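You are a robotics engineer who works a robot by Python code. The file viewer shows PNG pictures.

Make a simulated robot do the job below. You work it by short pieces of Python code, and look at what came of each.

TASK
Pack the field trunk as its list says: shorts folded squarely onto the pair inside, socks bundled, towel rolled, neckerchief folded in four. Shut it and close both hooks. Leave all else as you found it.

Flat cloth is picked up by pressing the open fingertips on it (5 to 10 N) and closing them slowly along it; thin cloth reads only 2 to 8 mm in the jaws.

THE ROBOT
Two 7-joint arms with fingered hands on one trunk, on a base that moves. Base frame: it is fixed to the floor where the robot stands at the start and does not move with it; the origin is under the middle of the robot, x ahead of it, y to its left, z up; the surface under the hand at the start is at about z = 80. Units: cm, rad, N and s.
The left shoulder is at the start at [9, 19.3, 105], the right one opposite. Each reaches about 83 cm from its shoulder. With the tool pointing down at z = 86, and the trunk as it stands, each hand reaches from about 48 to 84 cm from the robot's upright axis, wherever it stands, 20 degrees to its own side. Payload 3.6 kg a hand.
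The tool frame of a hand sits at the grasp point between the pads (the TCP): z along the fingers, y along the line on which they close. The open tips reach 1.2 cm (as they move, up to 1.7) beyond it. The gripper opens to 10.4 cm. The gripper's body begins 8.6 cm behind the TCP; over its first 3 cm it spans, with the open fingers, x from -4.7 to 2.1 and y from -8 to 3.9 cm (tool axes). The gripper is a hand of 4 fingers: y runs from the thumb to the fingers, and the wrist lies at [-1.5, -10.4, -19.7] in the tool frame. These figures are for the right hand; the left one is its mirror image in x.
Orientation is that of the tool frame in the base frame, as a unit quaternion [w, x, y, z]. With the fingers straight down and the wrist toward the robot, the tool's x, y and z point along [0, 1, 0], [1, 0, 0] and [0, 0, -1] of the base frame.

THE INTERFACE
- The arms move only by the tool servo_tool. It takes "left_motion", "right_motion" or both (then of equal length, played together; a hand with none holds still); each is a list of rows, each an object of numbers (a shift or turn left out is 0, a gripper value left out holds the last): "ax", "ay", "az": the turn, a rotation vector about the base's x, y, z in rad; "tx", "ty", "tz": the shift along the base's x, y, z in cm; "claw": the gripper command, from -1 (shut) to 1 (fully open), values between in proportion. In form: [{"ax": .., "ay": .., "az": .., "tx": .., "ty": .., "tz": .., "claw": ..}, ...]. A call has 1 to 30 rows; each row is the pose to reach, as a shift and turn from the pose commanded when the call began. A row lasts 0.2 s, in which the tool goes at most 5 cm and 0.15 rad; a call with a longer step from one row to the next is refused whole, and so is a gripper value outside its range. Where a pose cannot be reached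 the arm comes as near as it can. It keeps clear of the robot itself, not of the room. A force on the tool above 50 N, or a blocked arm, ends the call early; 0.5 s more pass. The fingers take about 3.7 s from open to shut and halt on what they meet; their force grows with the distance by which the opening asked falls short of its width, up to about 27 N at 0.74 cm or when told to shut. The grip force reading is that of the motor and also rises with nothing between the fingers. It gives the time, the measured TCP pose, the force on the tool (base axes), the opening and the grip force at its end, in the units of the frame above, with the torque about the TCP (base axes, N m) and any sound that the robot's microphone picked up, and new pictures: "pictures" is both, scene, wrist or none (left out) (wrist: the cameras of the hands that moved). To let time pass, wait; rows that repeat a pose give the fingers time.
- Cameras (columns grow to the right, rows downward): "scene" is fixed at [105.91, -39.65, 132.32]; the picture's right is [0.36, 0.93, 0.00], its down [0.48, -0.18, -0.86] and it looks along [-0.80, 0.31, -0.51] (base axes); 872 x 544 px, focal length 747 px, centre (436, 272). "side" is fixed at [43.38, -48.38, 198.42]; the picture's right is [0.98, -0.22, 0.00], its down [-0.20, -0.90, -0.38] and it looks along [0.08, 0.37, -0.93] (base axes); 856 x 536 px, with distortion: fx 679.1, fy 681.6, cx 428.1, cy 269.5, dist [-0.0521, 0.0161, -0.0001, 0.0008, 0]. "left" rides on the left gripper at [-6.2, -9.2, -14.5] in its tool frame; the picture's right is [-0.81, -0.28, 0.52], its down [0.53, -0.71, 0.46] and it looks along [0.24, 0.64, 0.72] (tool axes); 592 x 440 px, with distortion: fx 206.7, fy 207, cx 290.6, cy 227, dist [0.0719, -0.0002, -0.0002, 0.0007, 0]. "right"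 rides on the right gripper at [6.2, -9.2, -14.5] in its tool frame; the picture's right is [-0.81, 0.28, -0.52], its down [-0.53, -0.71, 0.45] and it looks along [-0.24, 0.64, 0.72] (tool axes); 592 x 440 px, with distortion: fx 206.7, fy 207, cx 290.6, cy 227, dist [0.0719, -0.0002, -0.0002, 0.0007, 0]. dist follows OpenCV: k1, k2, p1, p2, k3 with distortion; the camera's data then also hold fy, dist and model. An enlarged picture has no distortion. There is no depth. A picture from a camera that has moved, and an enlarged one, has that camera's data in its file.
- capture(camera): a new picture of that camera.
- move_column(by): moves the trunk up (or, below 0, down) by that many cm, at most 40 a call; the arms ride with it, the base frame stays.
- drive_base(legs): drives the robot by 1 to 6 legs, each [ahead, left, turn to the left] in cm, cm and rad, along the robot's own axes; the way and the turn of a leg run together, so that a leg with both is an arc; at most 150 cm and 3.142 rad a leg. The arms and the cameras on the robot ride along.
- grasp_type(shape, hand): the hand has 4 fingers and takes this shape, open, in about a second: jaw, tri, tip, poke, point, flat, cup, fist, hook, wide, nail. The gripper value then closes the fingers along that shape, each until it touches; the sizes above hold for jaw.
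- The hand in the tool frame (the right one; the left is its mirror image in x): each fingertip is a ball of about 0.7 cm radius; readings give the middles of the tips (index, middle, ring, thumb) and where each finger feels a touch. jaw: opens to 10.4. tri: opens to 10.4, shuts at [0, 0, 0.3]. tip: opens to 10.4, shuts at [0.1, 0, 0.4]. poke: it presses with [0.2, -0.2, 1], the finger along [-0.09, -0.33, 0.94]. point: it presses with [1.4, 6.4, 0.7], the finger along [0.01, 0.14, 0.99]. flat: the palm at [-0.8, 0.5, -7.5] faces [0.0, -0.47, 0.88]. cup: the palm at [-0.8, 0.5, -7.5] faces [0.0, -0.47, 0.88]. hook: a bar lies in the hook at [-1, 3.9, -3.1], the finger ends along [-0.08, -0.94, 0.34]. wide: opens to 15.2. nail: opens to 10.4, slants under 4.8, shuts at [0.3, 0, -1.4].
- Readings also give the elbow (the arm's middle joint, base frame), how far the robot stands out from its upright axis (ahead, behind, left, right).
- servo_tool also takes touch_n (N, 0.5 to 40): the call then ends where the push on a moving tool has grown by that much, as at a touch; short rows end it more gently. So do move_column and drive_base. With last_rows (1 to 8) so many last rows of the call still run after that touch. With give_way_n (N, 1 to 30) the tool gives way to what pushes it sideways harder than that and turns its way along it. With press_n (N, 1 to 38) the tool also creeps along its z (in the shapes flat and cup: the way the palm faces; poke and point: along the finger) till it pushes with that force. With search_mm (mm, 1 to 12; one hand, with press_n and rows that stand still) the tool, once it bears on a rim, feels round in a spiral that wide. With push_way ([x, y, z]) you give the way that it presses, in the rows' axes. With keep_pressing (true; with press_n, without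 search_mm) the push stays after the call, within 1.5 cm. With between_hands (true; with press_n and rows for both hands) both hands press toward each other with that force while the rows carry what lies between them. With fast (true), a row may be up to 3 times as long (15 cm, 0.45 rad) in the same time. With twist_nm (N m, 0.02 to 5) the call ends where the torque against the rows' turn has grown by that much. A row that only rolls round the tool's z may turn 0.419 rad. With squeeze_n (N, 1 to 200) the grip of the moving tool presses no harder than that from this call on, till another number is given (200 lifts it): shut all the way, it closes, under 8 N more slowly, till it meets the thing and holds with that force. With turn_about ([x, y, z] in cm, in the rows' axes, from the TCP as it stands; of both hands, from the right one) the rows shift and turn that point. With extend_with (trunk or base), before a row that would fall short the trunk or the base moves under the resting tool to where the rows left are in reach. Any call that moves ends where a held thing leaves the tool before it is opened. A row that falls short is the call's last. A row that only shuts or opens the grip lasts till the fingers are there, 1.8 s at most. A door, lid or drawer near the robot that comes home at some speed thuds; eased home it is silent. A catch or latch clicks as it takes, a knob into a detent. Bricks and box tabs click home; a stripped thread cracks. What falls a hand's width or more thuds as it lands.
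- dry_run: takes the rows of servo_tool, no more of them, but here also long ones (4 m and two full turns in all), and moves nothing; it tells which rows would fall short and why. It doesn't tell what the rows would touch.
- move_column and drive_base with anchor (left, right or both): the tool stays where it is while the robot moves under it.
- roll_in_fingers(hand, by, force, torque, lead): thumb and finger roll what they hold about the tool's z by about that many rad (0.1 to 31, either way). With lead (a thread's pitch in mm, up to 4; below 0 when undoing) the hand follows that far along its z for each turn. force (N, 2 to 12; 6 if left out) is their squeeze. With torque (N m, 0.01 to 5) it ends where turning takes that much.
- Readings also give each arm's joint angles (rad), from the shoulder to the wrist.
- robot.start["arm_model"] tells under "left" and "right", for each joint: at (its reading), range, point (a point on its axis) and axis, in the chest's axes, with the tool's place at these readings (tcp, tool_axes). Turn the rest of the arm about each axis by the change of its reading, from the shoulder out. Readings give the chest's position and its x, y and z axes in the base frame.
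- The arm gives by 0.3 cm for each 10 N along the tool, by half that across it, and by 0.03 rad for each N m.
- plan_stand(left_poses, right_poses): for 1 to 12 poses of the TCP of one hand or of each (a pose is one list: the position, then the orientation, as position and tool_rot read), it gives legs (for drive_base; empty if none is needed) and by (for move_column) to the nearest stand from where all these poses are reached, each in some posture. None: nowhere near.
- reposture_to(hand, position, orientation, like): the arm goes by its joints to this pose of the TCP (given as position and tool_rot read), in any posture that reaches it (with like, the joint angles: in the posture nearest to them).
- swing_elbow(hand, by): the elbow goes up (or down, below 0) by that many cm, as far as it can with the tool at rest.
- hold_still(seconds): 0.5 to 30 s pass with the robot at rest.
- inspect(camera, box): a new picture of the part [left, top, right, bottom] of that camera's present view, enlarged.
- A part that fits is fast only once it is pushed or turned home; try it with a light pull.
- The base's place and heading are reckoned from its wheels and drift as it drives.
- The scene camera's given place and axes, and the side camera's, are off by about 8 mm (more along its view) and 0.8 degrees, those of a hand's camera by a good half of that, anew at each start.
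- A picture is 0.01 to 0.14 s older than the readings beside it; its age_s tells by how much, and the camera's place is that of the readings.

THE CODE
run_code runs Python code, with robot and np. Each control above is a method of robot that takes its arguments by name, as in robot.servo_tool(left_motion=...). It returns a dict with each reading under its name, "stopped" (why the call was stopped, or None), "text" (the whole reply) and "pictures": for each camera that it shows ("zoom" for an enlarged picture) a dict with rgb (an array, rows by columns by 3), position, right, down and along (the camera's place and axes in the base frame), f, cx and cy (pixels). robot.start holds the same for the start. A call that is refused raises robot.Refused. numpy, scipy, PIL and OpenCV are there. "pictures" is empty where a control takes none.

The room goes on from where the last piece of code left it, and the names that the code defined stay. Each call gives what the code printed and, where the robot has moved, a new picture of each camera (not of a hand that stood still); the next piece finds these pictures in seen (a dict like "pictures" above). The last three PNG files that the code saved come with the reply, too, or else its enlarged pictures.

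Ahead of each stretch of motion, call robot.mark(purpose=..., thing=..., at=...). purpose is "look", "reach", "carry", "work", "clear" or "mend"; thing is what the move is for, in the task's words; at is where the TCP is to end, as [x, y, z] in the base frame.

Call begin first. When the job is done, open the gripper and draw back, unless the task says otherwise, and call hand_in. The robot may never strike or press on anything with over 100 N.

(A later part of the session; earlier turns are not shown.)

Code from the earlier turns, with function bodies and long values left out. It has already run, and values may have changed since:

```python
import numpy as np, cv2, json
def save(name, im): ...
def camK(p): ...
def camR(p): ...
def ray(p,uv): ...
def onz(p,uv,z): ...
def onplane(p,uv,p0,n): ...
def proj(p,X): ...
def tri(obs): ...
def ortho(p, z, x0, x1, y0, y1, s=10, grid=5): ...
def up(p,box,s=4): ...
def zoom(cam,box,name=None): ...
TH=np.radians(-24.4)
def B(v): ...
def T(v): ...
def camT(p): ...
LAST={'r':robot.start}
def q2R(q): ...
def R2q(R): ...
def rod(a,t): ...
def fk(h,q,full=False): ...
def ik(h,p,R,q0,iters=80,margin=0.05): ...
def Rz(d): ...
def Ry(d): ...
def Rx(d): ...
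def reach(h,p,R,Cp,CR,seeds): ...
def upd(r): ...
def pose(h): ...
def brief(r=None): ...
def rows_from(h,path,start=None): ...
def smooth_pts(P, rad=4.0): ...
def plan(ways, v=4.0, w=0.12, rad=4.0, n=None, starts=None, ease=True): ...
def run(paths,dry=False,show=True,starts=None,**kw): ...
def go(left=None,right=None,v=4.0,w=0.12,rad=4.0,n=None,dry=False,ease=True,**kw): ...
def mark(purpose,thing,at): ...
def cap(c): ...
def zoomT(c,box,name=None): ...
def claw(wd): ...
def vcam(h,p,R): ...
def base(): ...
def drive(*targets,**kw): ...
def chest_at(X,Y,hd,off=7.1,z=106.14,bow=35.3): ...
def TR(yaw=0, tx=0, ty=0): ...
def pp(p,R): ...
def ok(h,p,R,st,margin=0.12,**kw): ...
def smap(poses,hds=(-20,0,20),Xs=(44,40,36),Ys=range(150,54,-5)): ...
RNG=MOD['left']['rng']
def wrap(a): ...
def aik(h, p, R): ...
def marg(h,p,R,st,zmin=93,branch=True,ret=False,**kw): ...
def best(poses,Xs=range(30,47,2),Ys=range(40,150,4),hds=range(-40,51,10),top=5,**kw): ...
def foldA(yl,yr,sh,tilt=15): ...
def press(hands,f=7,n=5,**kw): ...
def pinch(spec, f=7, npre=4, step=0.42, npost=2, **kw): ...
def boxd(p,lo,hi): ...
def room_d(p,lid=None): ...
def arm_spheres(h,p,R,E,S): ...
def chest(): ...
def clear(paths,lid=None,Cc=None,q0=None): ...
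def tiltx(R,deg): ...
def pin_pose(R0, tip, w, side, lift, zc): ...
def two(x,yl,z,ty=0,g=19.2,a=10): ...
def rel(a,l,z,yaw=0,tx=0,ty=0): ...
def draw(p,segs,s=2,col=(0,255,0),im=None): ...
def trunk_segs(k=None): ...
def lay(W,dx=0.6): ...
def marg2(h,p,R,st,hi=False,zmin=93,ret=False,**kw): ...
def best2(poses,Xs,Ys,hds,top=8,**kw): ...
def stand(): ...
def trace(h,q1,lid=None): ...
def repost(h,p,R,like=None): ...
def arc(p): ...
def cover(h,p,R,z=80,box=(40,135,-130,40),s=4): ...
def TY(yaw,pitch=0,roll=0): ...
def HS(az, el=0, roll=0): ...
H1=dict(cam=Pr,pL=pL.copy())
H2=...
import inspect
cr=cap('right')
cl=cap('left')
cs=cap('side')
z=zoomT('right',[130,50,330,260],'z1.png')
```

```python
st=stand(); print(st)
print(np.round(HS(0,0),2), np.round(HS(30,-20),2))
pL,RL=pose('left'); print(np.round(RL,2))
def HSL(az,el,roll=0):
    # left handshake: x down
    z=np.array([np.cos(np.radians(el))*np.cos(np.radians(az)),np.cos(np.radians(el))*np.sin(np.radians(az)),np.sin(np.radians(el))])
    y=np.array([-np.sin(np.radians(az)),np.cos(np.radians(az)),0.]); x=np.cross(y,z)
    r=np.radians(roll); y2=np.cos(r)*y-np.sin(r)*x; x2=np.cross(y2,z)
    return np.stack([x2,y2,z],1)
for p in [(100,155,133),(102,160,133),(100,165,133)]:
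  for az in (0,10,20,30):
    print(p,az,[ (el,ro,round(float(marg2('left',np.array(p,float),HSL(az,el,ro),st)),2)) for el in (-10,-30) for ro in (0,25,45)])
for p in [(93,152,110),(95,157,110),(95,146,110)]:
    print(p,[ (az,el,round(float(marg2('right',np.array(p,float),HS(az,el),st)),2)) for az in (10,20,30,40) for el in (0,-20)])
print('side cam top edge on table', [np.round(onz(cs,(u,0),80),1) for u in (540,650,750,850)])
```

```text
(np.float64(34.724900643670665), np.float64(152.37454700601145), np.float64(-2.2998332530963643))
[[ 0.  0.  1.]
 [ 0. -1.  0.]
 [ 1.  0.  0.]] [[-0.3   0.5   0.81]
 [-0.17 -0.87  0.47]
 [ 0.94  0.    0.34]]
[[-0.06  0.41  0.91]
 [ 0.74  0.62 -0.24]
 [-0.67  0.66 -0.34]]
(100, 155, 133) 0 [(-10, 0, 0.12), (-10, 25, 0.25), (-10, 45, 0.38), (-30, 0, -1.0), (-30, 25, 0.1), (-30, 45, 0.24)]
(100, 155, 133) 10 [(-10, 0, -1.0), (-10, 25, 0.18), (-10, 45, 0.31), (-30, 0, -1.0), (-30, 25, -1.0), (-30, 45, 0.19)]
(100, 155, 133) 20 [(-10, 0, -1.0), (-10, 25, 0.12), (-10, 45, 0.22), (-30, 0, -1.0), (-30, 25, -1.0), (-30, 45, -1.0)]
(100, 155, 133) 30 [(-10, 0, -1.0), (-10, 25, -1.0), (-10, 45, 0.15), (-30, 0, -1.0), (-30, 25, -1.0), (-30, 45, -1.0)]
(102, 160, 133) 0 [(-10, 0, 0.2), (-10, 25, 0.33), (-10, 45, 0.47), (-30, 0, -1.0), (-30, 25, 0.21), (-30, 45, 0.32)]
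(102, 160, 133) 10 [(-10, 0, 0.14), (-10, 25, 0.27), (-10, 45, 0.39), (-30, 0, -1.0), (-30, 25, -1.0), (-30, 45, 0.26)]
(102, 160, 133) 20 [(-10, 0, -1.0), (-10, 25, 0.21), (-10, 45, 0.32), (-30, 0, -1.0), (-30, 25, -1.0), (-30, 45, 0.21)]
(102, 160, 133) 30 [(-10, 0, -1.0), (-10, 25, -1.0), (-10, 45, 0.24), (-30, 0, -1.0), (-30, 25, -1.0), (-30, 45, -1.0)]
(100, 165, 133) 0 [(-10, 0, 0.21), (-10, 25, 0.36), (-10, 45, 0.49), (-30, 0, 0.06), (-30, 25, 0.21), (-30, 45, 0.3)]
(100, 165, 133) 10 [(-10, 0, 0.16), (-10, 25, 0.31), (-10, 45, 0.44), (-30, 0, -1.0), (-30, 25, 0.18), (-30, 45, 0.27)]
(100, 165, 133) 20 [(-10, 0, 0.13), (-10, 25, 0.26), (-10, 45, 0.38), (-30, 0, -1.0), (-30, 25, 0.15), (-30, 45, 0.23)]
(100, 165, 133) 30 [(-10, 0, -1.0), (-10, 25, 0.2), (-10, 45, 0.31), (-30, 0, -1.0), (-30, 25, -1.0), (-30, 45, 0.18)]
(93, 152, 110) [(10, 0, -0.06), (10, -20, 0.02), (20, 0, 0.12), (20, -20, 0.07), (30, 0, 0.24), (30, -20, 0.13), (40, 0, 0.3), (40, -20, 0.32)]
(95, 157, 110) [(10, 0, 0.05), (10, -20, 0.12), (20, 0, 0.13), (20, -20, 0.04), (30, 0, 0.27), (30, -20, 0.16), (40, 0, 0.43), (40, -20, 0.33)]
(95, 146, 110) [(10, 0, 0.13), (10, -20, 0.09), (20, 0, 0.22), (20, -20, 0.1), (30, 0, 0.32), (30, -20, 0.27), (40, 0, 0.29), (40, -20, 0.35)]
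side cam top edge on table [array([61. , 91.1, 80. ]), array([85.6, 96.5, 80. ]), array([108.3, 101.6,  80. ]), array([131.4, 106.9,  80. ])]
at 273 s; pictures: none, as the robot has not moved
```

```python
pT=np.array([102,158.5,133.8]); RT=HSL(28,-8,42)
print(np.round(RT,2), marg2('left',pT,RT,st))
P=plan({'left':[(pT,RT,-1)]},v=3,w=0.1)
run(P,dry=True)
mark('work','towel',pT)
run(P)
robot.hold_still(seconds=1.0)
cr=cap('right'); cl=cap('left'); H3={'cam':cr,'left':cl,'pL':pose('left')[0]}
z=zoomT('right',[130,10,390,260],'z1.png'); H3['z']=z
save('b.png',up(cl,(0,0,592,440),2))
```

```text
[[-0.41 -0.27  0.87]
 [ 0.54  0.7   0.46]
 [-0.74  0.66 -0.14]] 0.23
dry: left hand would fall short: row 5, 6, 7, 8, 9, 10, 11, 12, 13, 14, 15, 16, 17, 18, 19, 20, 21, 22, 23, 24, 25, 26, 27, 28, 29, 30 (row 5: joint 4, 6 at its end (1 is at the shoulder); short by 8.7 cm and 0.105 rad; no clear posture reaches the last pose from here; with extend_with the robot looks for a place from which the rows are in reach)
left fingertips at the last pose, as now bent (base frame): [[34.1, 229.6, 11.1], [32.9, 228.9, 12.5], [31.8, 228.2, 13.6], [33.5, 228.5, 11.1]]
L T [-81.31 123.82 168.36] y [-0.5   0.54  0.68] z [-0.15 -0.83  0.54] F [0.1  0.5  0.43] w 0.14 ff 27.9 q [ 2.69  0.98 -1.32  2.51  0.69 -2.01  2.05]
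R T [-79.93  93.03 132.64] y [-0.71  0.4   0.58] z [ 0.33 -0.54  0.78] F [-0.79 -0.78 -0.26] w 4.9 ff 0.0 q [ 2.2   1.88 -1.44  2.4   2.32 -0.3  -0.65]
t 276.8 base T [29.12 61.86] hd -2.3 chest [-53.84 127.78 130.  ] bow 35.3 col [-27.9, 25.8]
   > left hand out of reach, approached as far as the arm can: row 1 (row 1: joint 4, 6 at its end (1 is at the shoulder); short by 2.9 cm and 0.035 rad)
   > left joints allow a turn about the tool's z of: [0.0, -0.175]
at 278 s; pictures: scene, left, side, z1.png, b.png
```

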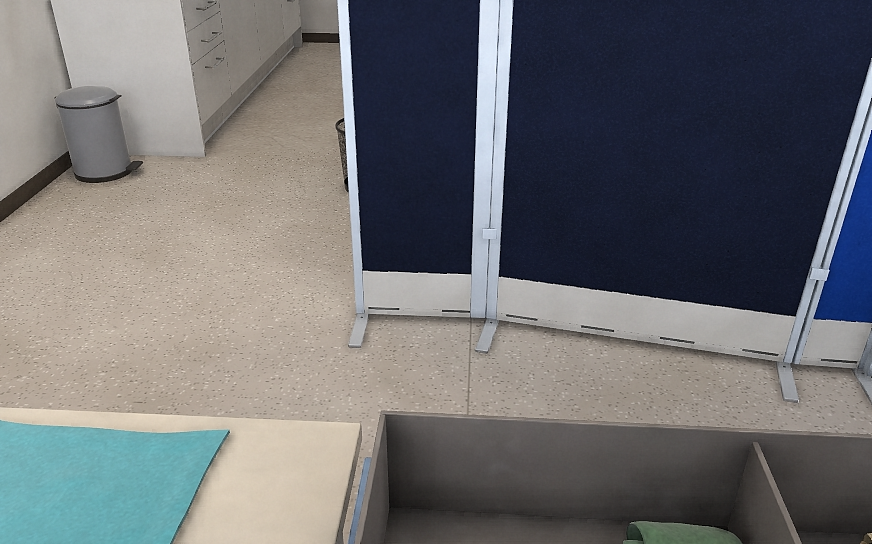

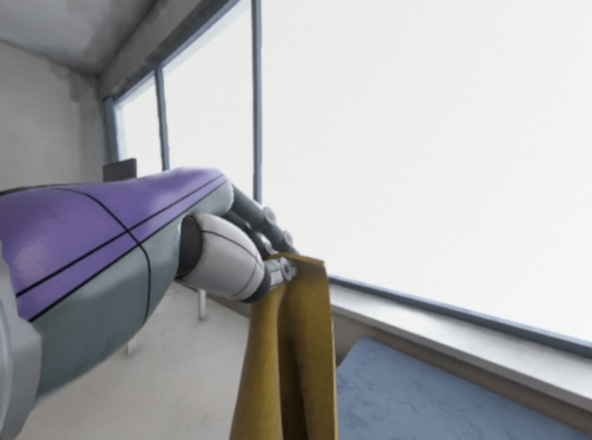

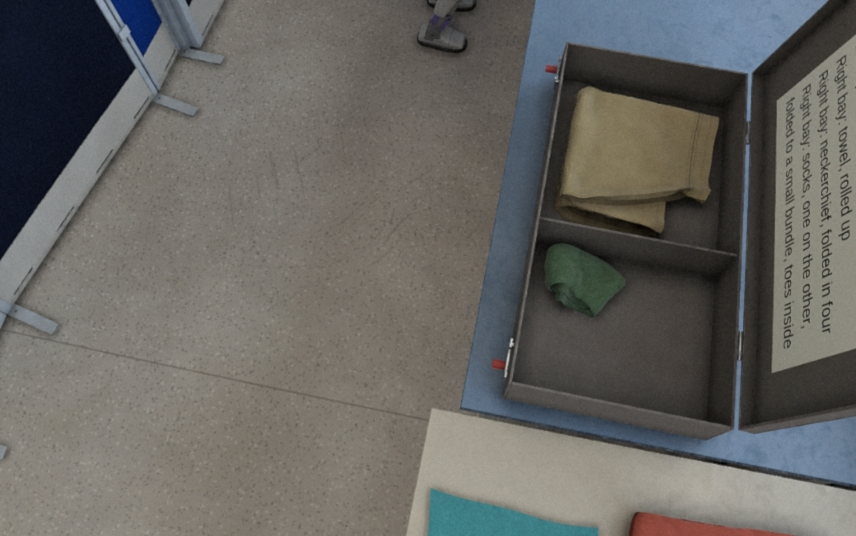

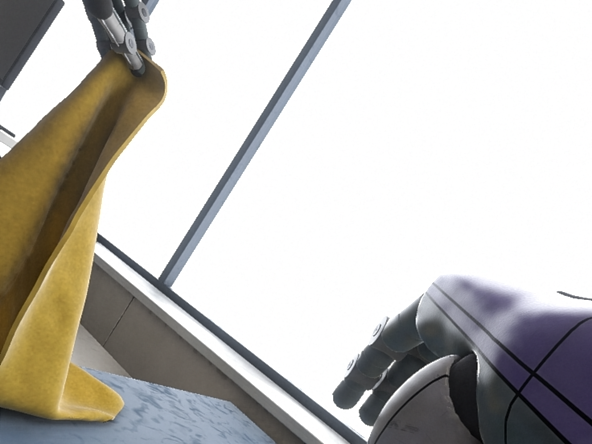

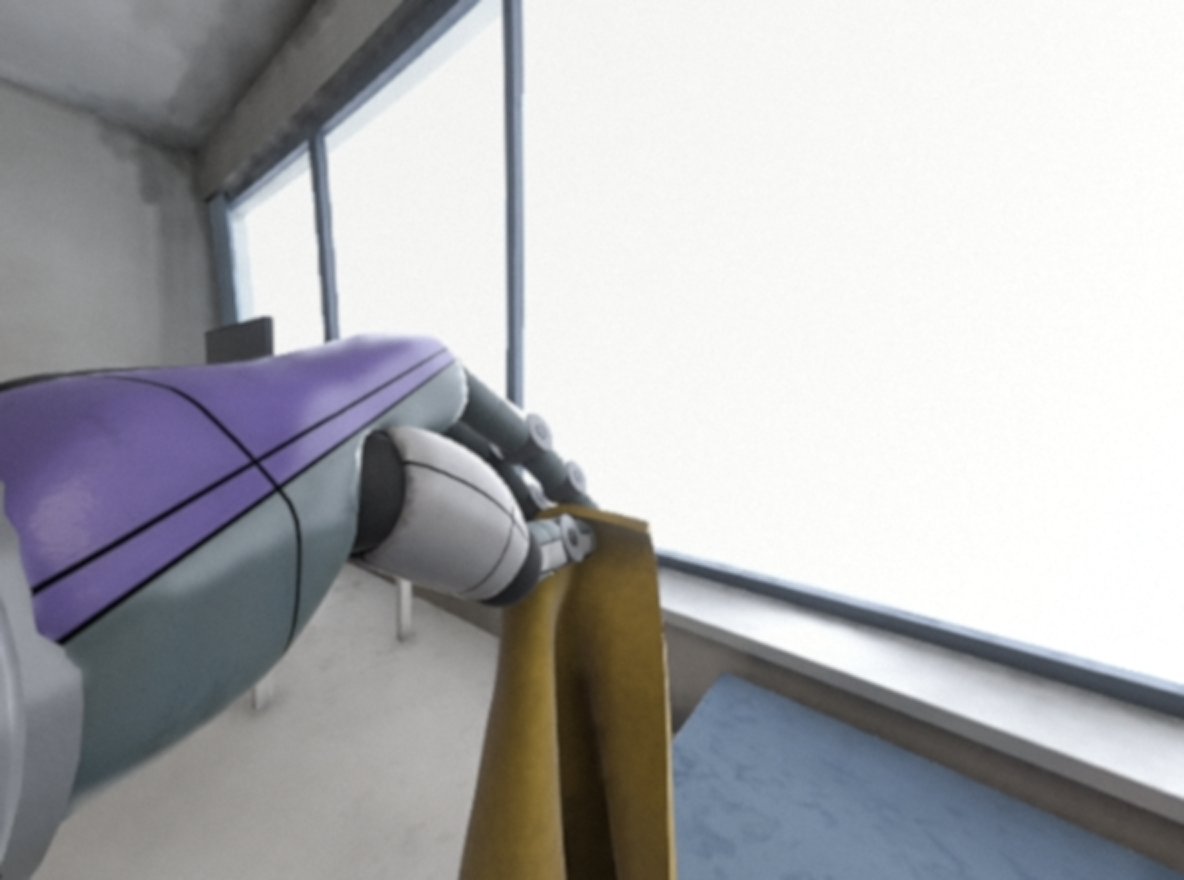

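```python
import types
used=set()
def names(co):
    s=set(co.co_names)
    for c in co.co_consts:
        if isinstance(c,types.CodeType): s|=names(c)
    return s
for k,f in list(globals().items()):
    if isinstance(f,types.FunctionType) and f.__globals__ is globals():
        used|={n for n in names(f.__code__) if n in globals() and not isinstance(globals()[n],(types.FunctionType,types.ModuleType))}
print(sorted(used))
print(TH)
import dis
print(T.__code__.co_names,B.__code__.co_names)
th=TH if abs(TH)<3 else np.radians(TH)
RT=np.array([[np.cos(th),-np.sin(th),0],[np.sin(th),np.cos(th),0],[0,0,1]])
brief()
```

```text
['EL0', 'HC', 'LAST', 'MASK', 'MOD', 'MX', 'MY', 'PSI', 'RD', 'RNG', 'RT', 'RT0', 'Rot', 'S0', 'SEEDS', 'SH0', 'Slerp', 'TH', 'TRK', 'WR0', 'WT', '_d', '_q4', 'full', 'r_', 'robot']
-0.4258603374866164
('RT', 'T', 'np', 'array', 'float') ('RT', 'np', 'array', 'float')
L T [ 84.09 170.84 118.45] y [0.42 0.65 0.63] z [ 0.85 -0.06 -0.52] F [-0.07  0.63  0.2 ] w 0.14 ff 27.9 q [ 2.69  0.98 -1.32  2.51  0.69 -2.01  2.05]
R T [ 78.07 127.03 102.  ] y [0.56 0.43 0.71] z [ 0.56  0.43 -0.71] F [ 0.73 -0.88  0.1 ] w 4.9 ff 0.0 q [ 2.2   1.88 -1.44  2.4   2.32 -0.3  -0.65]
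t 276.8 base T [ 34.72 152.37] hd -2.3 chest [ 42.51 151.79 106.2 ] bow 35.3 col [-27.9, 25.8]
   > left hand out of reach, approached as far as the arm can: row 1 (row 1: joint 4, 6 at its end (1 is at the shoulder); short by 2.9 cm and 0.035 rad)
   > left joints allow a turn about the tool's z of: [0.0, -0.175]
at 278 s; pictures: none, as the robot has not moved
```

```python
import io, contextlib
_GUARD={k:globals()[k] for k in ['EL0','HC','MOD','PSI','RD','RNG','RT','RT0','Rot','S0','SEEDS','SH0','Slerp','TH','WR0','WT','robot','T','B','TR','TY','HS','Rx','Ry','Rz','plan','run','pose','claw','base','stand','mark','pinch','press','up','proj','ray','onz','tri','fk','ik','upd','cap','save','clear','rel','drive']}
def chk():
    bad=[k for k,v in _GUARD.items() if globals()[k] is not v]
    assert not bad, ('overwritten',bad)
def dry_ok(P,**kw):
    buf=io.StringIO()
    with contextlib.redirect_stdout(buf): run(P,dry=True,**kw)
    t=buf.getvalue()
    ok='fall short' not in t
    if not ok: print(t[:600])
    return ok
def do(P,purpose=None,thing=None,**kw):
    chk()
    assert dry_ok(P), 'path would fall short'
    if purpose:
        h=list(P)[0]; mark(purpose,thing,P[h][-1][0])
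    return run(P,**kw)
pT=np.array([102,158.5,133.8]); Rt=HSL(28,-8,42)
P=plan({'left':[(pT,Rt,-1)]},v=3.5,w=0.1)
print(type(P),len(P['left']),P['left'][-1]); 
buf=io.StringIO(); run(P,dry=True); print(dry_ok(P))
cr=cap('right'); save('a.png',up(cr,(0,0,592,440),2))
```

```text
<class 'dict'> 10 (array([102. , 158.5, 133.8]), array([[-0.41, -0.27,  0.87],
       [ 0.54,  0.7 ,  0.46],
       [-0.74,  0.66, -0.14]]), -1)
dry: left hand would fall short: row 3, 4, 5, 6, 7, 8, 9 (row 3: joint 1, 6 at its end (1 is at the shoulder); short by 1.0 cm and 0.035 rad; another posture of the arm reaches the last pose; with extend_with the robot looks for a place from which the rows are in reach)
left fingertips at the last pose, as now bent (base frame): [[159.0, 102.4, 135.0], [158.5, 103.5, 133.4], [158.1, 104.2, 132.0], [158.4, 101.9, 133.9]]
dry: left hand would fall short: row 3, 4, 5, 6, 7, 8, 9 (row 3: joint 1, 6 at its end (1 is at the shoulder); short by 1.0 cm and 0.035 rad; another posture of the arm reaches the last pose; with extend_with the robot looks for a place from which the rows are in reach)
left fingertips at the last pose, as now bent (base frame): [[159.0, 102.4, 135.0], [158.5, 103.5, 133.4], [158.1, 104.2, 132.0], [158.4, 101.9, 133.9]]

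False
at 278 s; pictures: scene, side, a.png
```

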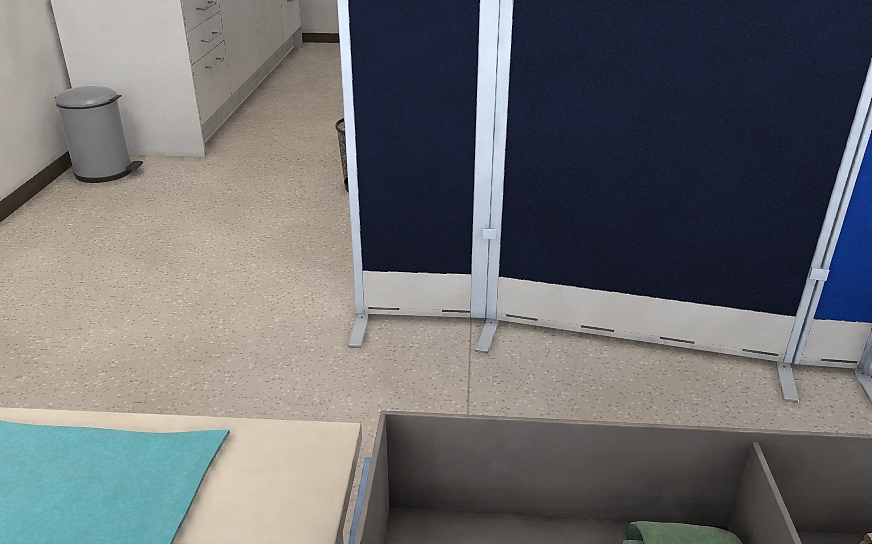

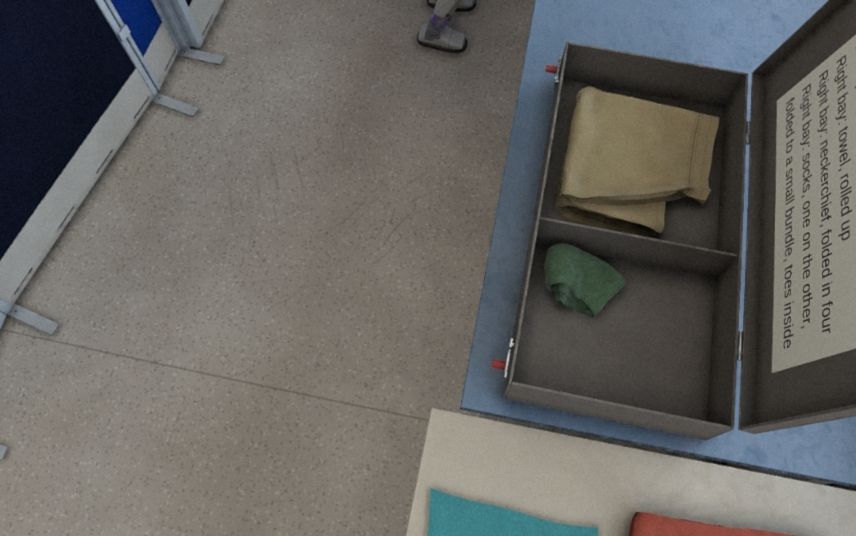

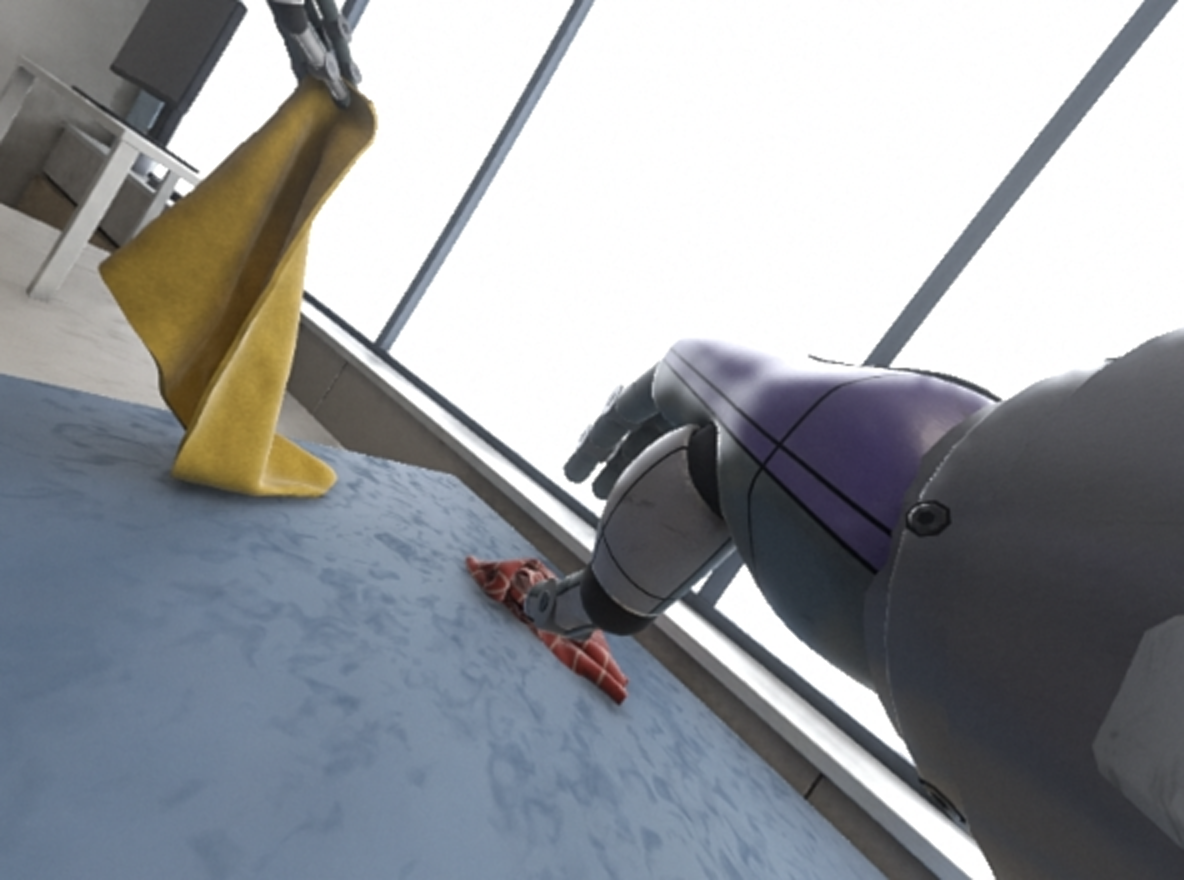

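```python
for pT,Rt in [((107,160,124),HSL(25,-10,42)),((107,160,126),HSL(25,-10,42)),((108,162,125),HSL(30,-12,42))]:
    P=plan({'left':[((96,168,121),HSL(5,-20,45),-1),(np.array(pT,float),Rt,-1)]},v=3.5,w=0.1)
    print(pT,len(P['left']),dry_ok(P),marg2('left',np.array(pT,float),Rt,st))
# estimate B now
pLn=pose('left')[0]
o,d=cr['position'],ray(cr,(51,134))
d=d[1] if isinstance(d,tuple) else d
for t in (44,47,50,53,56,59): 
    q=o+t*d/np.linalg.norm(d); print(t,np.round(q,1),round(np.linalg.norm(q-pLn),1))
```

```text
(107, 160, 124) 10 True 0.3
(107, 160, 126) 10 True 0.3
(108, 162, 125) 11 True 0.28
44 [ 74.3 162.7  96.7] 25.2
47 [ 75.2 165.5  96.1] 24.6
50 [ 76.1 168.3  95.5] 24.4
53 [ 77.  171.1  94.9] 24.6
56 [ 77.9 173.9  94.3] 25.1
59 [ 78.8 176.7  93.7] 26.0
at 278 s; pictures: scene, side
```

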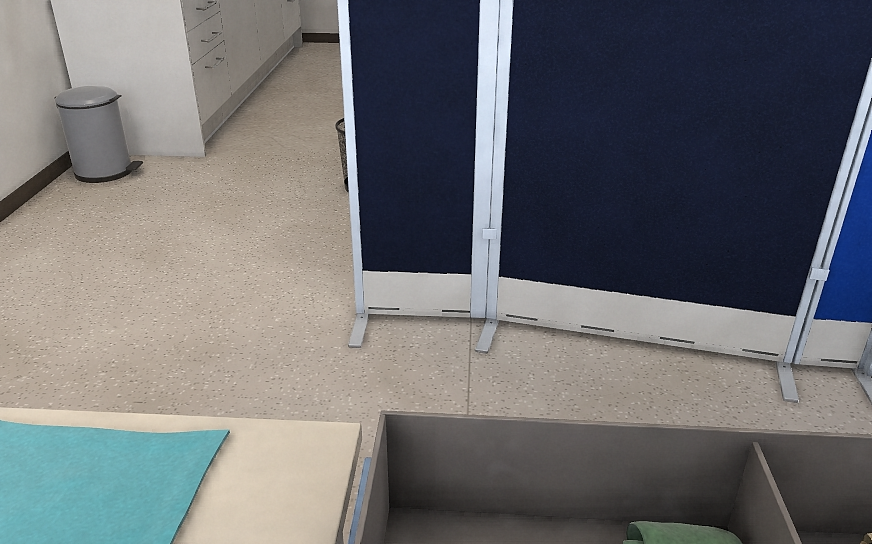

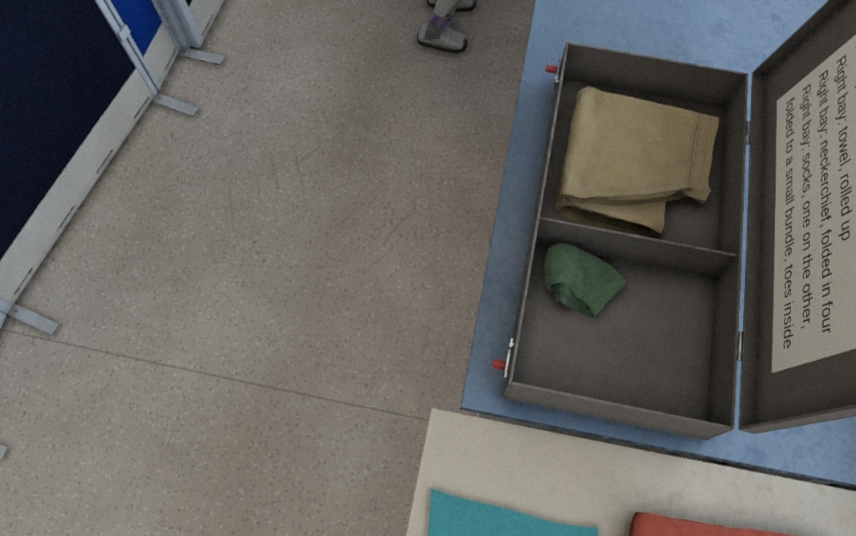

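```python
pT=np.array([106,158.5,127.]); Rt=HSL(25,-10,42)
P=plan({'left':[((96,168,121.5),HSL(5,-20,45),-1),(pT,Rt,-1)]},v=3.0,w=0.1)
do(P,'mend','towel')
cr=cap('right'); cl=cap('left'); H3={'cam':cr,'left':cl,'pL':pose('left')[0]}
z=zoomT('right',[150,50,400,290],'z1.png'); H3['z']=z
save('b.png',up(cl,(0,0,592,440),2))
```

```text
L T [106.05 158.49 126.98] y [-0.21  0.73  0.66] z [ 0.89  0.42 -0.18] F [-0.12  0.27  0.6 ] w 0.14 ff 27.2 q [ 2.61 -0.01 -1.68  0.98  0.09 -1.91  2.18]
R T [ 78.06 127.01 101.99] y [0.56 0.43 0.71] z [ 0.56  0.43 -0.71] F [ 0.82 -0.84 -0.2 ] w 4.9 ff 0.0 q [ 2.2   1.88 -1.44  2.4   2.32 -0.3  -0.65]
t 280.9 base T [ 34.72 152.37] hd -2.3 chest [ 42.53 151.78 106.17] bow 35.3 col [-27.9, 25.8]
   > left joints allow a turn about the tool's z of: [3.665, -0.524]
at 283 s; pictures: scene, left, side, z1.png, b.png
```

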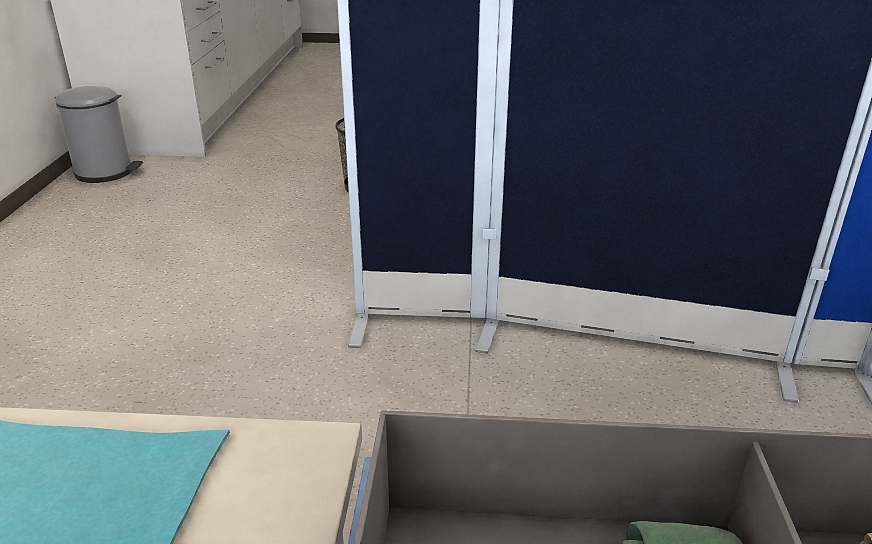

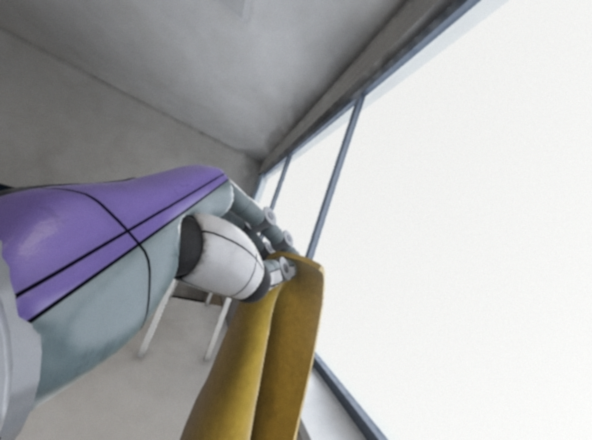

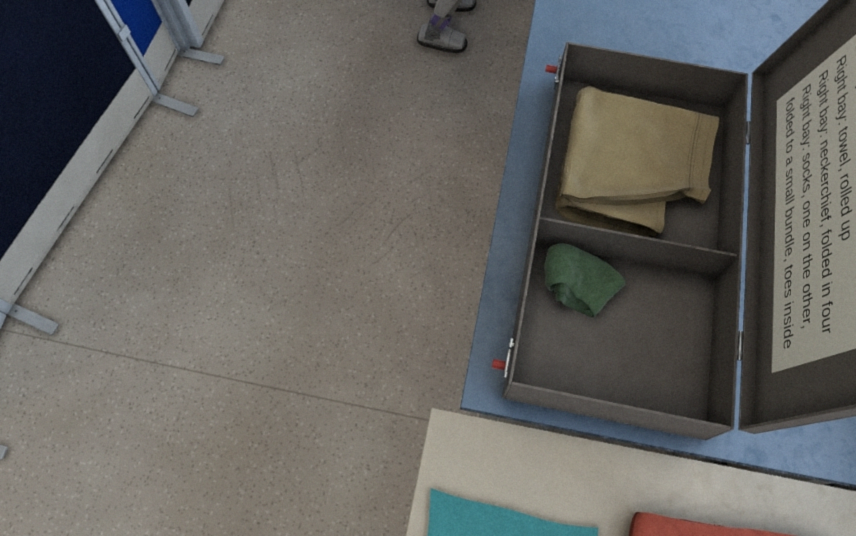

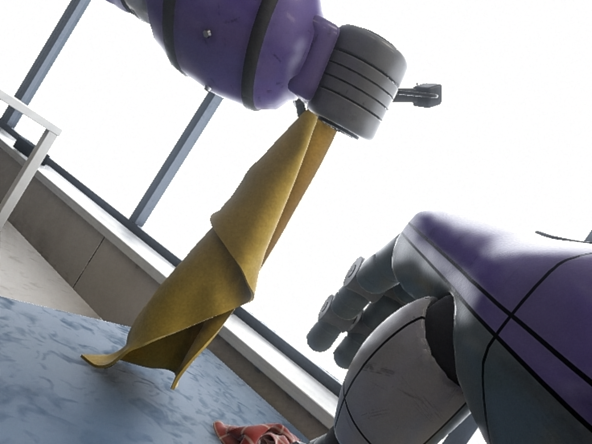

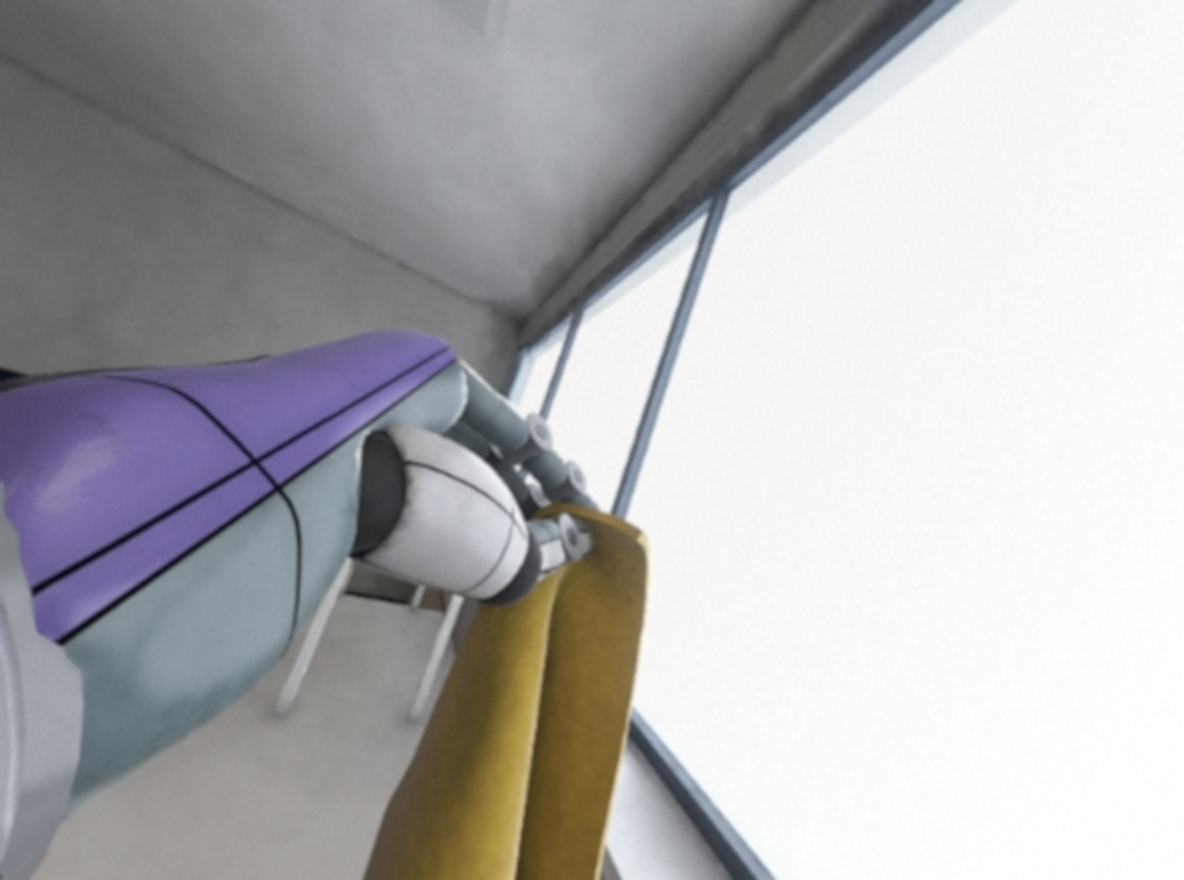

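```python
z=zoomT('right',[195,130,285,230],'z2.png'); H3['z2']=z
pLn=pose('left')[0]
def rdir(c,uv):
    d=ray(c,uv); d=d[1] if isinstance(d,tuple) else d
    return d/np.linalg.norm(d)
o=H3['z']['position']; d=rdir(H3['z'],(211,217))
for t in (42,45,48,51,54,57,60): 
    q=o+t*d; print(t,np.round(q,1),round(np.linalg.norm(q-pLn),1))
print('tip',onz(H3['z'],(83,357),80.3))
S=fk.__code__.co_varnames[:fk.__code__.co_argcount]; print(S)
r=LAST['r']; print([k for k in r.keys()])
```

```text
42 [ 90.9 151.3 106.1] 26.8
45 [ 93.  153.4 106.1] 25.1
48 [ 95.1 155.5 106.1] 23.7
51 [ 97.3 157.6 106.1] 22.6
54 [ 99.4 159.8 106.2] 21.9
57 [101.5 161.9 106.2] 21.5
60 [103.7 164.  106.2] 21.6
tip [100.14 166.13  80.3 ]
('h', 'q', 'full')
['stopped', 'text', 'time_s', 'left_position', 'left_tool_rot', 'left_wrist_force', 'left_torque', 'left_gripper_width', 'left_finger_force', 'left_shape', 'left_fingertips', 'left_joint angles', 'left_elbow', 'right_position', 'right_tool_rot', 'right_wrist_force', 'right_torque', 'right_gripper_width', 'right_finger_force', 'right_shape', 'right_fingertips', 'right_joint angles', 'right_elbow', "left joints allow a turn about the tool's z of", 'trunk travel left (down, up)', 'robot x, y, heading', 'stands out', 'chest position', 'chest axes', 'pictures']
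at 286 s; pictures: z2.png
```

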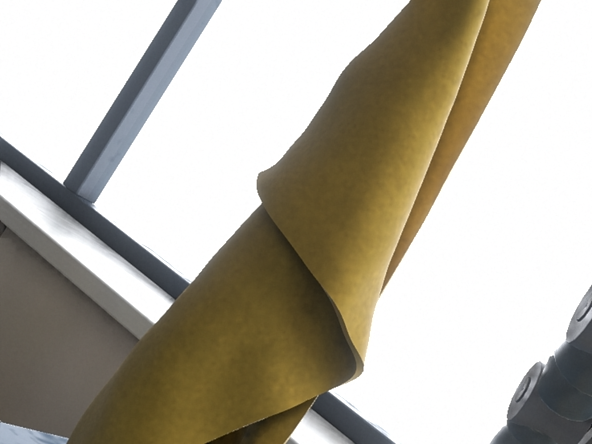

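```python
r=LAST['r']; print('elbows',T(r['left_elbow']),T(r['right_elbow']))
for p,Rr in [((84,145,103),HS(35,0)),((85,146,103),HS(35,5)),((86,146,102),HS(40,0,-20)),((86,146,102),HS(40,0,20))]:
    P=plan({'right':[(np.array(p,float),Rr,claw(7))]},v=3.5,w=0.12)
    print(p,len(P['right']),dry_ok(P),marg2('right',np.array(p,float),Rr,st), np.round(Rr[:,0],2),np.round(Rr[:,1],2))
```

```text
elbows [ 73.34 166.57 117.4 ] [ 35.33 102.22 105.3 ]
dry: right hand would fall short: row 5, 6, 7, 8, 9, 10, 11, 12, 13, 14, 15, 16, 17 (row 5: joint 4 at its end (1 is at the shoulder); short by 1.3 cm and 0.122 rad; the last pose is in reach with the trunk moved by 10.0 cm; with extend_with the robot looks for a place from which the rows are in reach)
right fingertips at the last pose, as now bent (base frame): [[137.4, 94.3, 103.6], [137.4, 94.3, 101.9], [137.1, 94.1, 100.2], [136.0, 100.6, 103.0]]

(84, 145, 103) 17 False -0.09 [0. 0. 1.] [ 0.57 -0.82  0.  ]
dry: right hand would fall short: row 4, 5, 6, 7, 8, 9, 10, 11, 12, 13, 14, 15, 16, 17 (row 4: joint 4 at its end (1 is at the shoulder); short by 0.4 cm and 0.035 rad; the last pose is in reach with the trunk moved by 10.0 cm; with extend_with the robot looks for a place from which the rows are in reach)
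right fingertips at the last pose, as now bent (base frame): [[138.7, 94.8, 103.6], [138.6, 94.7, 101.9], [138.2, 94.6, 100.2], [137.4, 101.1, 103.0]]

(85, 146, 103) 17 False -0.05 [0.07 0.05 1.  ] [ 0.57 -0.82  0.  ]
dry: right hand would fall short: row 5, 6, 7, 8, 9, 10, 11, 12, 13, 14 (row 5: joint 4 at its end (1 is at the shoulder); short by 1.5 cm and 0.105 rad; another posture of the arm reaches the last pose; with extend_with the robot looks for a place from which the rows are in reach)
right fingertips at the last pose, as now bent (base frame): [[139.7, 94.8, 103.7], [139.9, 94.3, 102.1], [139.8, 93.5, 100.5], [138.0, 100.5, 100.9]]

(86, 146, 102) 14 False 0.02 [-0.22  0.26  0.94] [ 0.6  -0.72  0.34]
dry: right hand would fall short: row 6, 7, 8, 9, 10, 11, 12, 13, 14, 15, 16, 17, 18, 19 (row 6: joint 4 at its end (1 is at the shoulder); short by 1.3 cm and 0.122 rad; the last pose is in reach with the trunk moved by 10.0 cm; with extend_with the robot looks for a place from which the rows are in reach)
right fingertips at the last pose, as now bent (base frame): [[139.9, 94.4, 101.5], [139.7, 95.0, 99.9], [139.3, 95.4, 98.3], [138.0, 100.5, 103.1]]

(86, 146, 102) 19 False -0.04 [ 0.22 -0.26  0.94] [ 0.6  -0.72 -0.34]
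at 287 s; pictures: scene, side
```

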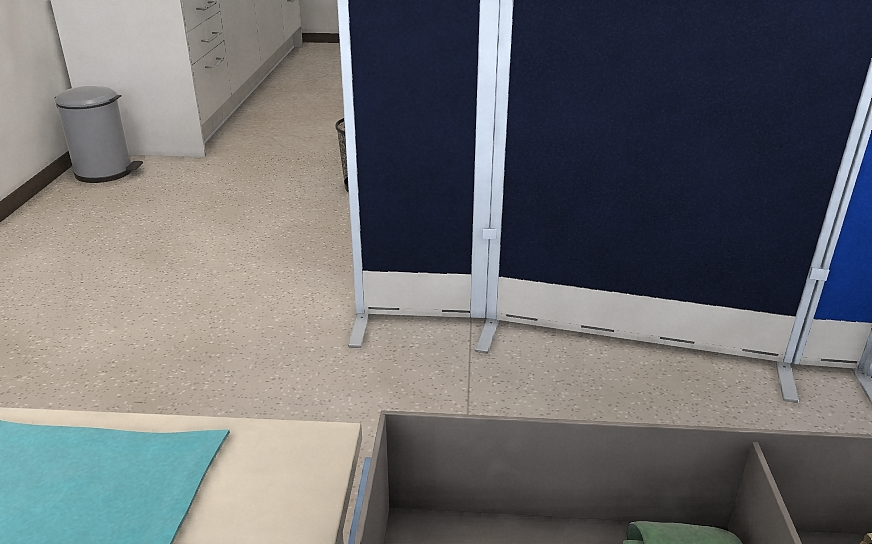

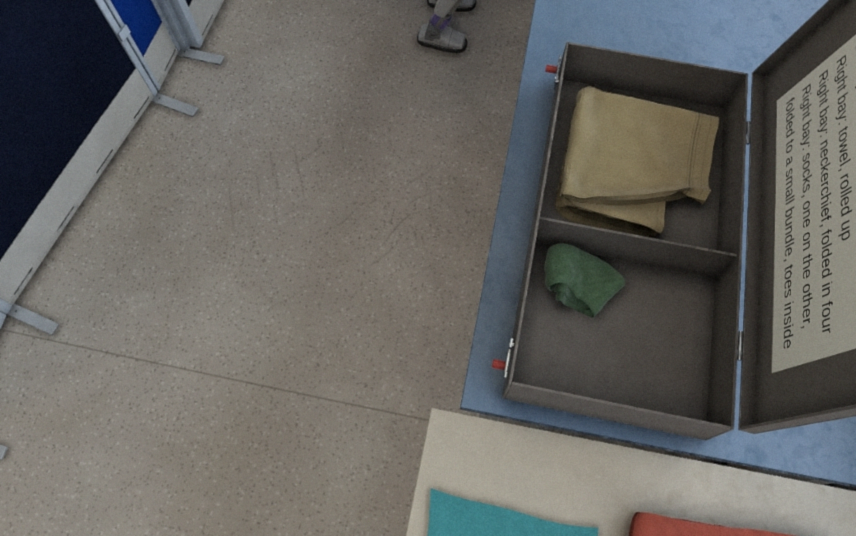

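```python
for mid,p,Rr in [(((88,134,103),TY(30,60,20)),(91,146,105),HS(48,0,-10)),
               (((88,134,103),TY(30,60,20)),(91,146,105),HS(48,-10,-25)),
               (None,(91,146,105),HS(50,-10,-25)),
               (((90,136,104),HS(45,-20,-45)),(92,146,105),HS(50,-5,-10))]:
    W=([(np.array(mid[0],float),mid[1],claw(6))] if mid else [])+[(np.array(p,float),Rr,claw(7))]
    P=plan({'right':W},v=3.5,w=0.12)
    print(p,len(P['right']),dry_ok(P),marg2('right',np.array(p,float),Rr,st),marg2('right',np.array(p,float),Rr,st,hi=True), np.round(Rr[:,0],2),np.round(Rr[:,1],2))
```

```text
dry: right hand would fall short: row 14, 15, 16 (row 14: joint 5 at its end (1 is at the shoulder); short by 0.7 cm and 0.052 rad; another posture of the arm reaches the last pose; with extend_with the robot looks for a place from which the rows are in reach)
right fingertips at the last pose, as now bent (base frame): [[144.7, 92.7, 106.2], [144.9, 92.5, 104.5], [144.8, 92.0, 102.8], [142.1, 98.5, 104.4]]

(91, 146, 105) 16 False 0.15 0.15 [-0.13  0.12  0.98] [ 0.73 -0.66  0.17]
(91, 146, 105) 15 True 0.24 0.13 [-0.42  0.17  0.89] [ 0.62 -0.66  0.42]
(91, 146, 105) 14 True 0.24 0.17 [-0.42  0.15  0.89] [ 0.65 -0.64  0.42]
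dry: right hand would fall short: row 5, 6, 7, 8, 9, 10, 11, 12, 13, 14, 15, 16, 17, 18, 19 (row 5: joint 1, 5 at its end (1 is at the shoulder); short by 1.6 cm and 0.14 rad; another posture of the arm reaches the last pose; with extend_with the robot looks for a place from which the rows are in reach)
right fingertips at the last pose, as now bent (base frame): [[145.7, 92.3, 106.2], [145.9, 92.1, 104.5], [146.0, 91.7, 102.9], [143.0, 98.0, 104.4]]

(92, 146, 105) 19 False 0.22 0.2 [-0.19  0.05  0.98] [ 0.74 -0.64  0.17]
at 287 s; pictures: scene, side
```

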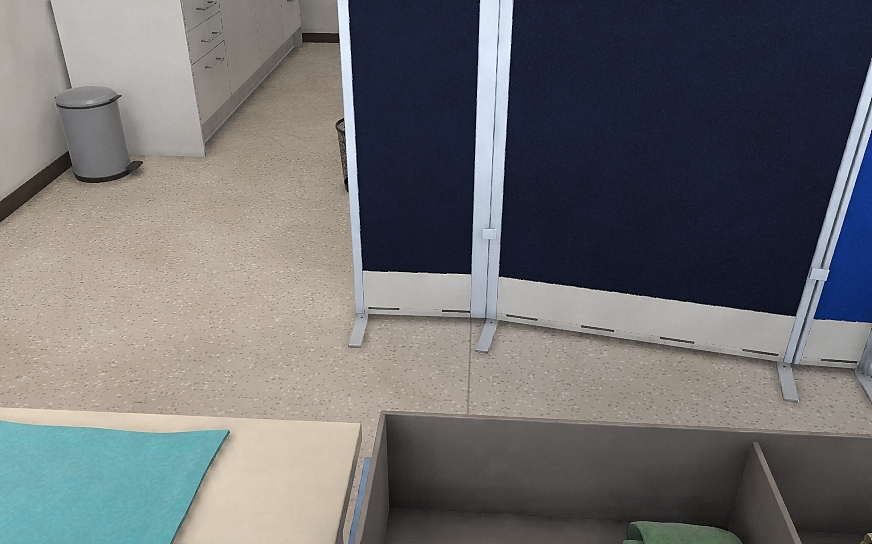

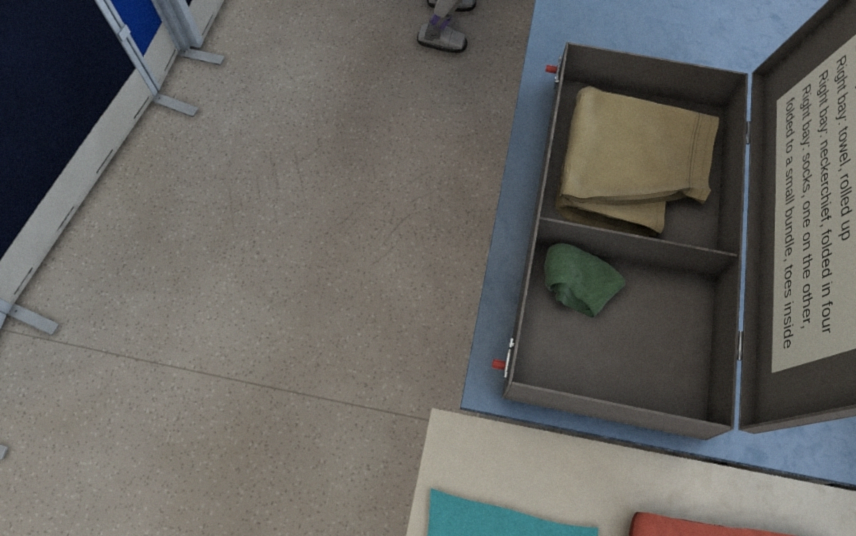

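```python
r=LAST['r']; q0=np.array(r['right_joint angles'])
Cp=np.array(r['chest position']); Ca=np.array(r['chest axes']); print(Cp,Ca)
out=fk('right',q0); print([np.round(o,2) for o in out])
def fkT(h,q):
    r=LAST['r']; Cp=np.array(r['chest position']); Ca=np.array(r['chest axes'])
    p,Rr=fk(h,q)[:2]
    return T(Cp+Ca.T@p), RT.T@Ca.T@Rr
print(fkT('right',q0)[0], pose('right')[0])
for p,Rr in [((89,143,104),HS(48,-10,-25)),((88,141,103),HS(45,-15,-30)),((96,156.5,106),HS(45,-5,-20)),((96,156.5,106),HS(35,-5,-10))]:
    print(p, marg2('right',np.array(p,float),Rr,st,ret=True))
print(RNG['right'] if isinstance(RNG,dict) else RNG)
```

```text
[101.43 120.66 106.17] [[ 0.73 -0.37 -0.58]
 [ 0.45  0.89  0.  ]
 [ 0.52 -0.26  0.82]]
[array([ 32.17, -23.34,  17.73]), array([[-0.52,  0.03,  0.85],
       [ 0.77,  0.45,  0.46],
       [-0.37,  0.89, -0.26]])]
[ 78.06 127.01 102.04] [ 78.06 127.01 101.99]
(89, 143, 104) (0.19, array([ 2.46,  0.81, -2.29,  2.32, -0.72, -1.51, -2.81]))
(88, 141, 103) (0.17, array([ 2.37,  0.81, -2.32,  2.28, -0.89, -1.65, -2.83]))
(96, 156.5, 106) (0.31, array([ 2.64,  0.22, -2.26,  1.99, -0.13, -1.56, -2.66]))
(96, 156.5, 106) (0.28, array([ 2.55,  0.19, -2.07,  1.97,  0.07, -1.71, -2.73]))
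[[-1.15  2.97]
 [-0.4   2.57]
 [-2.57  2.57]
 [ 0.03  2.51]
 [-2.86  2.86]
 [-2.01  2.01]
 [-3.    3.  ]]
at 287 s; pictures: none, as the robot has not moved
```

```python
def trace(h,q0,q1,n=8):
    for s in np.linspace(0,1,n+1):
        q=q0+(q1-q0)*s; p,Rr=fkT(h,q)
        sx=1 if h=='right' else -1
        print(round(s,2),'tcp',np.round(p,0),'wrist',np.round(p+Rr@np.array([-1.5*sx,-10.4,-19.7]),0),'cam',np.round(p+Rr@np.array([6.2*sx,-9.2,-14.5]),0))
pp=np.array([89,143,104.]); Rp=HS(48,-10,-25)
m,q1=marg2('right',pp,Rp,st,ret=True)
trace('right',q0,q1)
print(marg2('right',pp,Rp,st,hi=True,ret=True))
# direct rows way, on to the grasp
for Rg in (HS(45,-10,-25),HS(50,-5,-20),HS(40,-10,-30)):
    P=plan({'right':[(np.array([91,146,105.]),HS(50,-10,-25),claw(7)),(np.array([96.5,157,106.]),Rg,claw(7))]},v=3.5,w=0.12)
    print(dry_ok(P))
```

```text
0.0 tcp [ 78. 127. 102.] wrist [ 62. 113. 109.] cam [ 61. 122. 106.]
0.12 tcp [ 79. 128.  95.] wrist [ 65. 115. 107.] cam [ 63. 121.  99.]
0.25 tcp [ 82. 127.  90.] wrist [ 67. 118. 105.] cam [ 66. 118.  96.]
0.38 tcp [ 85. 126.  88.] wrist [ 69. 121. 103.] cam [ 71. 117.  95.]
0.5 tcp [ 88. 126.  89.] wrist [ 70. 124. 102.] cam [ 75. 117.  98.]
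0.62 tcp [ 92. 127.  91.] wrist [ 71. 127. 100.] cam [ 78. 121. 101.]
0.75 tcp [ 94. 131.  95.] wrist [ 71. 130.  98.] cam [ 78. 127. 104.]
0.88 tcp [ 93. 137. 100.] wrist [ 71. 133.  97.] cam [ 76. 134. 105.]
1.0 tcp [ 90. 143. 104.] wrist [ 71. 135.  95.] cam [ 72. 139. 103.]
(0.19, array([-0.68,  2.33,  0.85,  2.32, -0.72, -1.51, -2.81]))
True
True
True
at 287 s; pictures: scene, side
```

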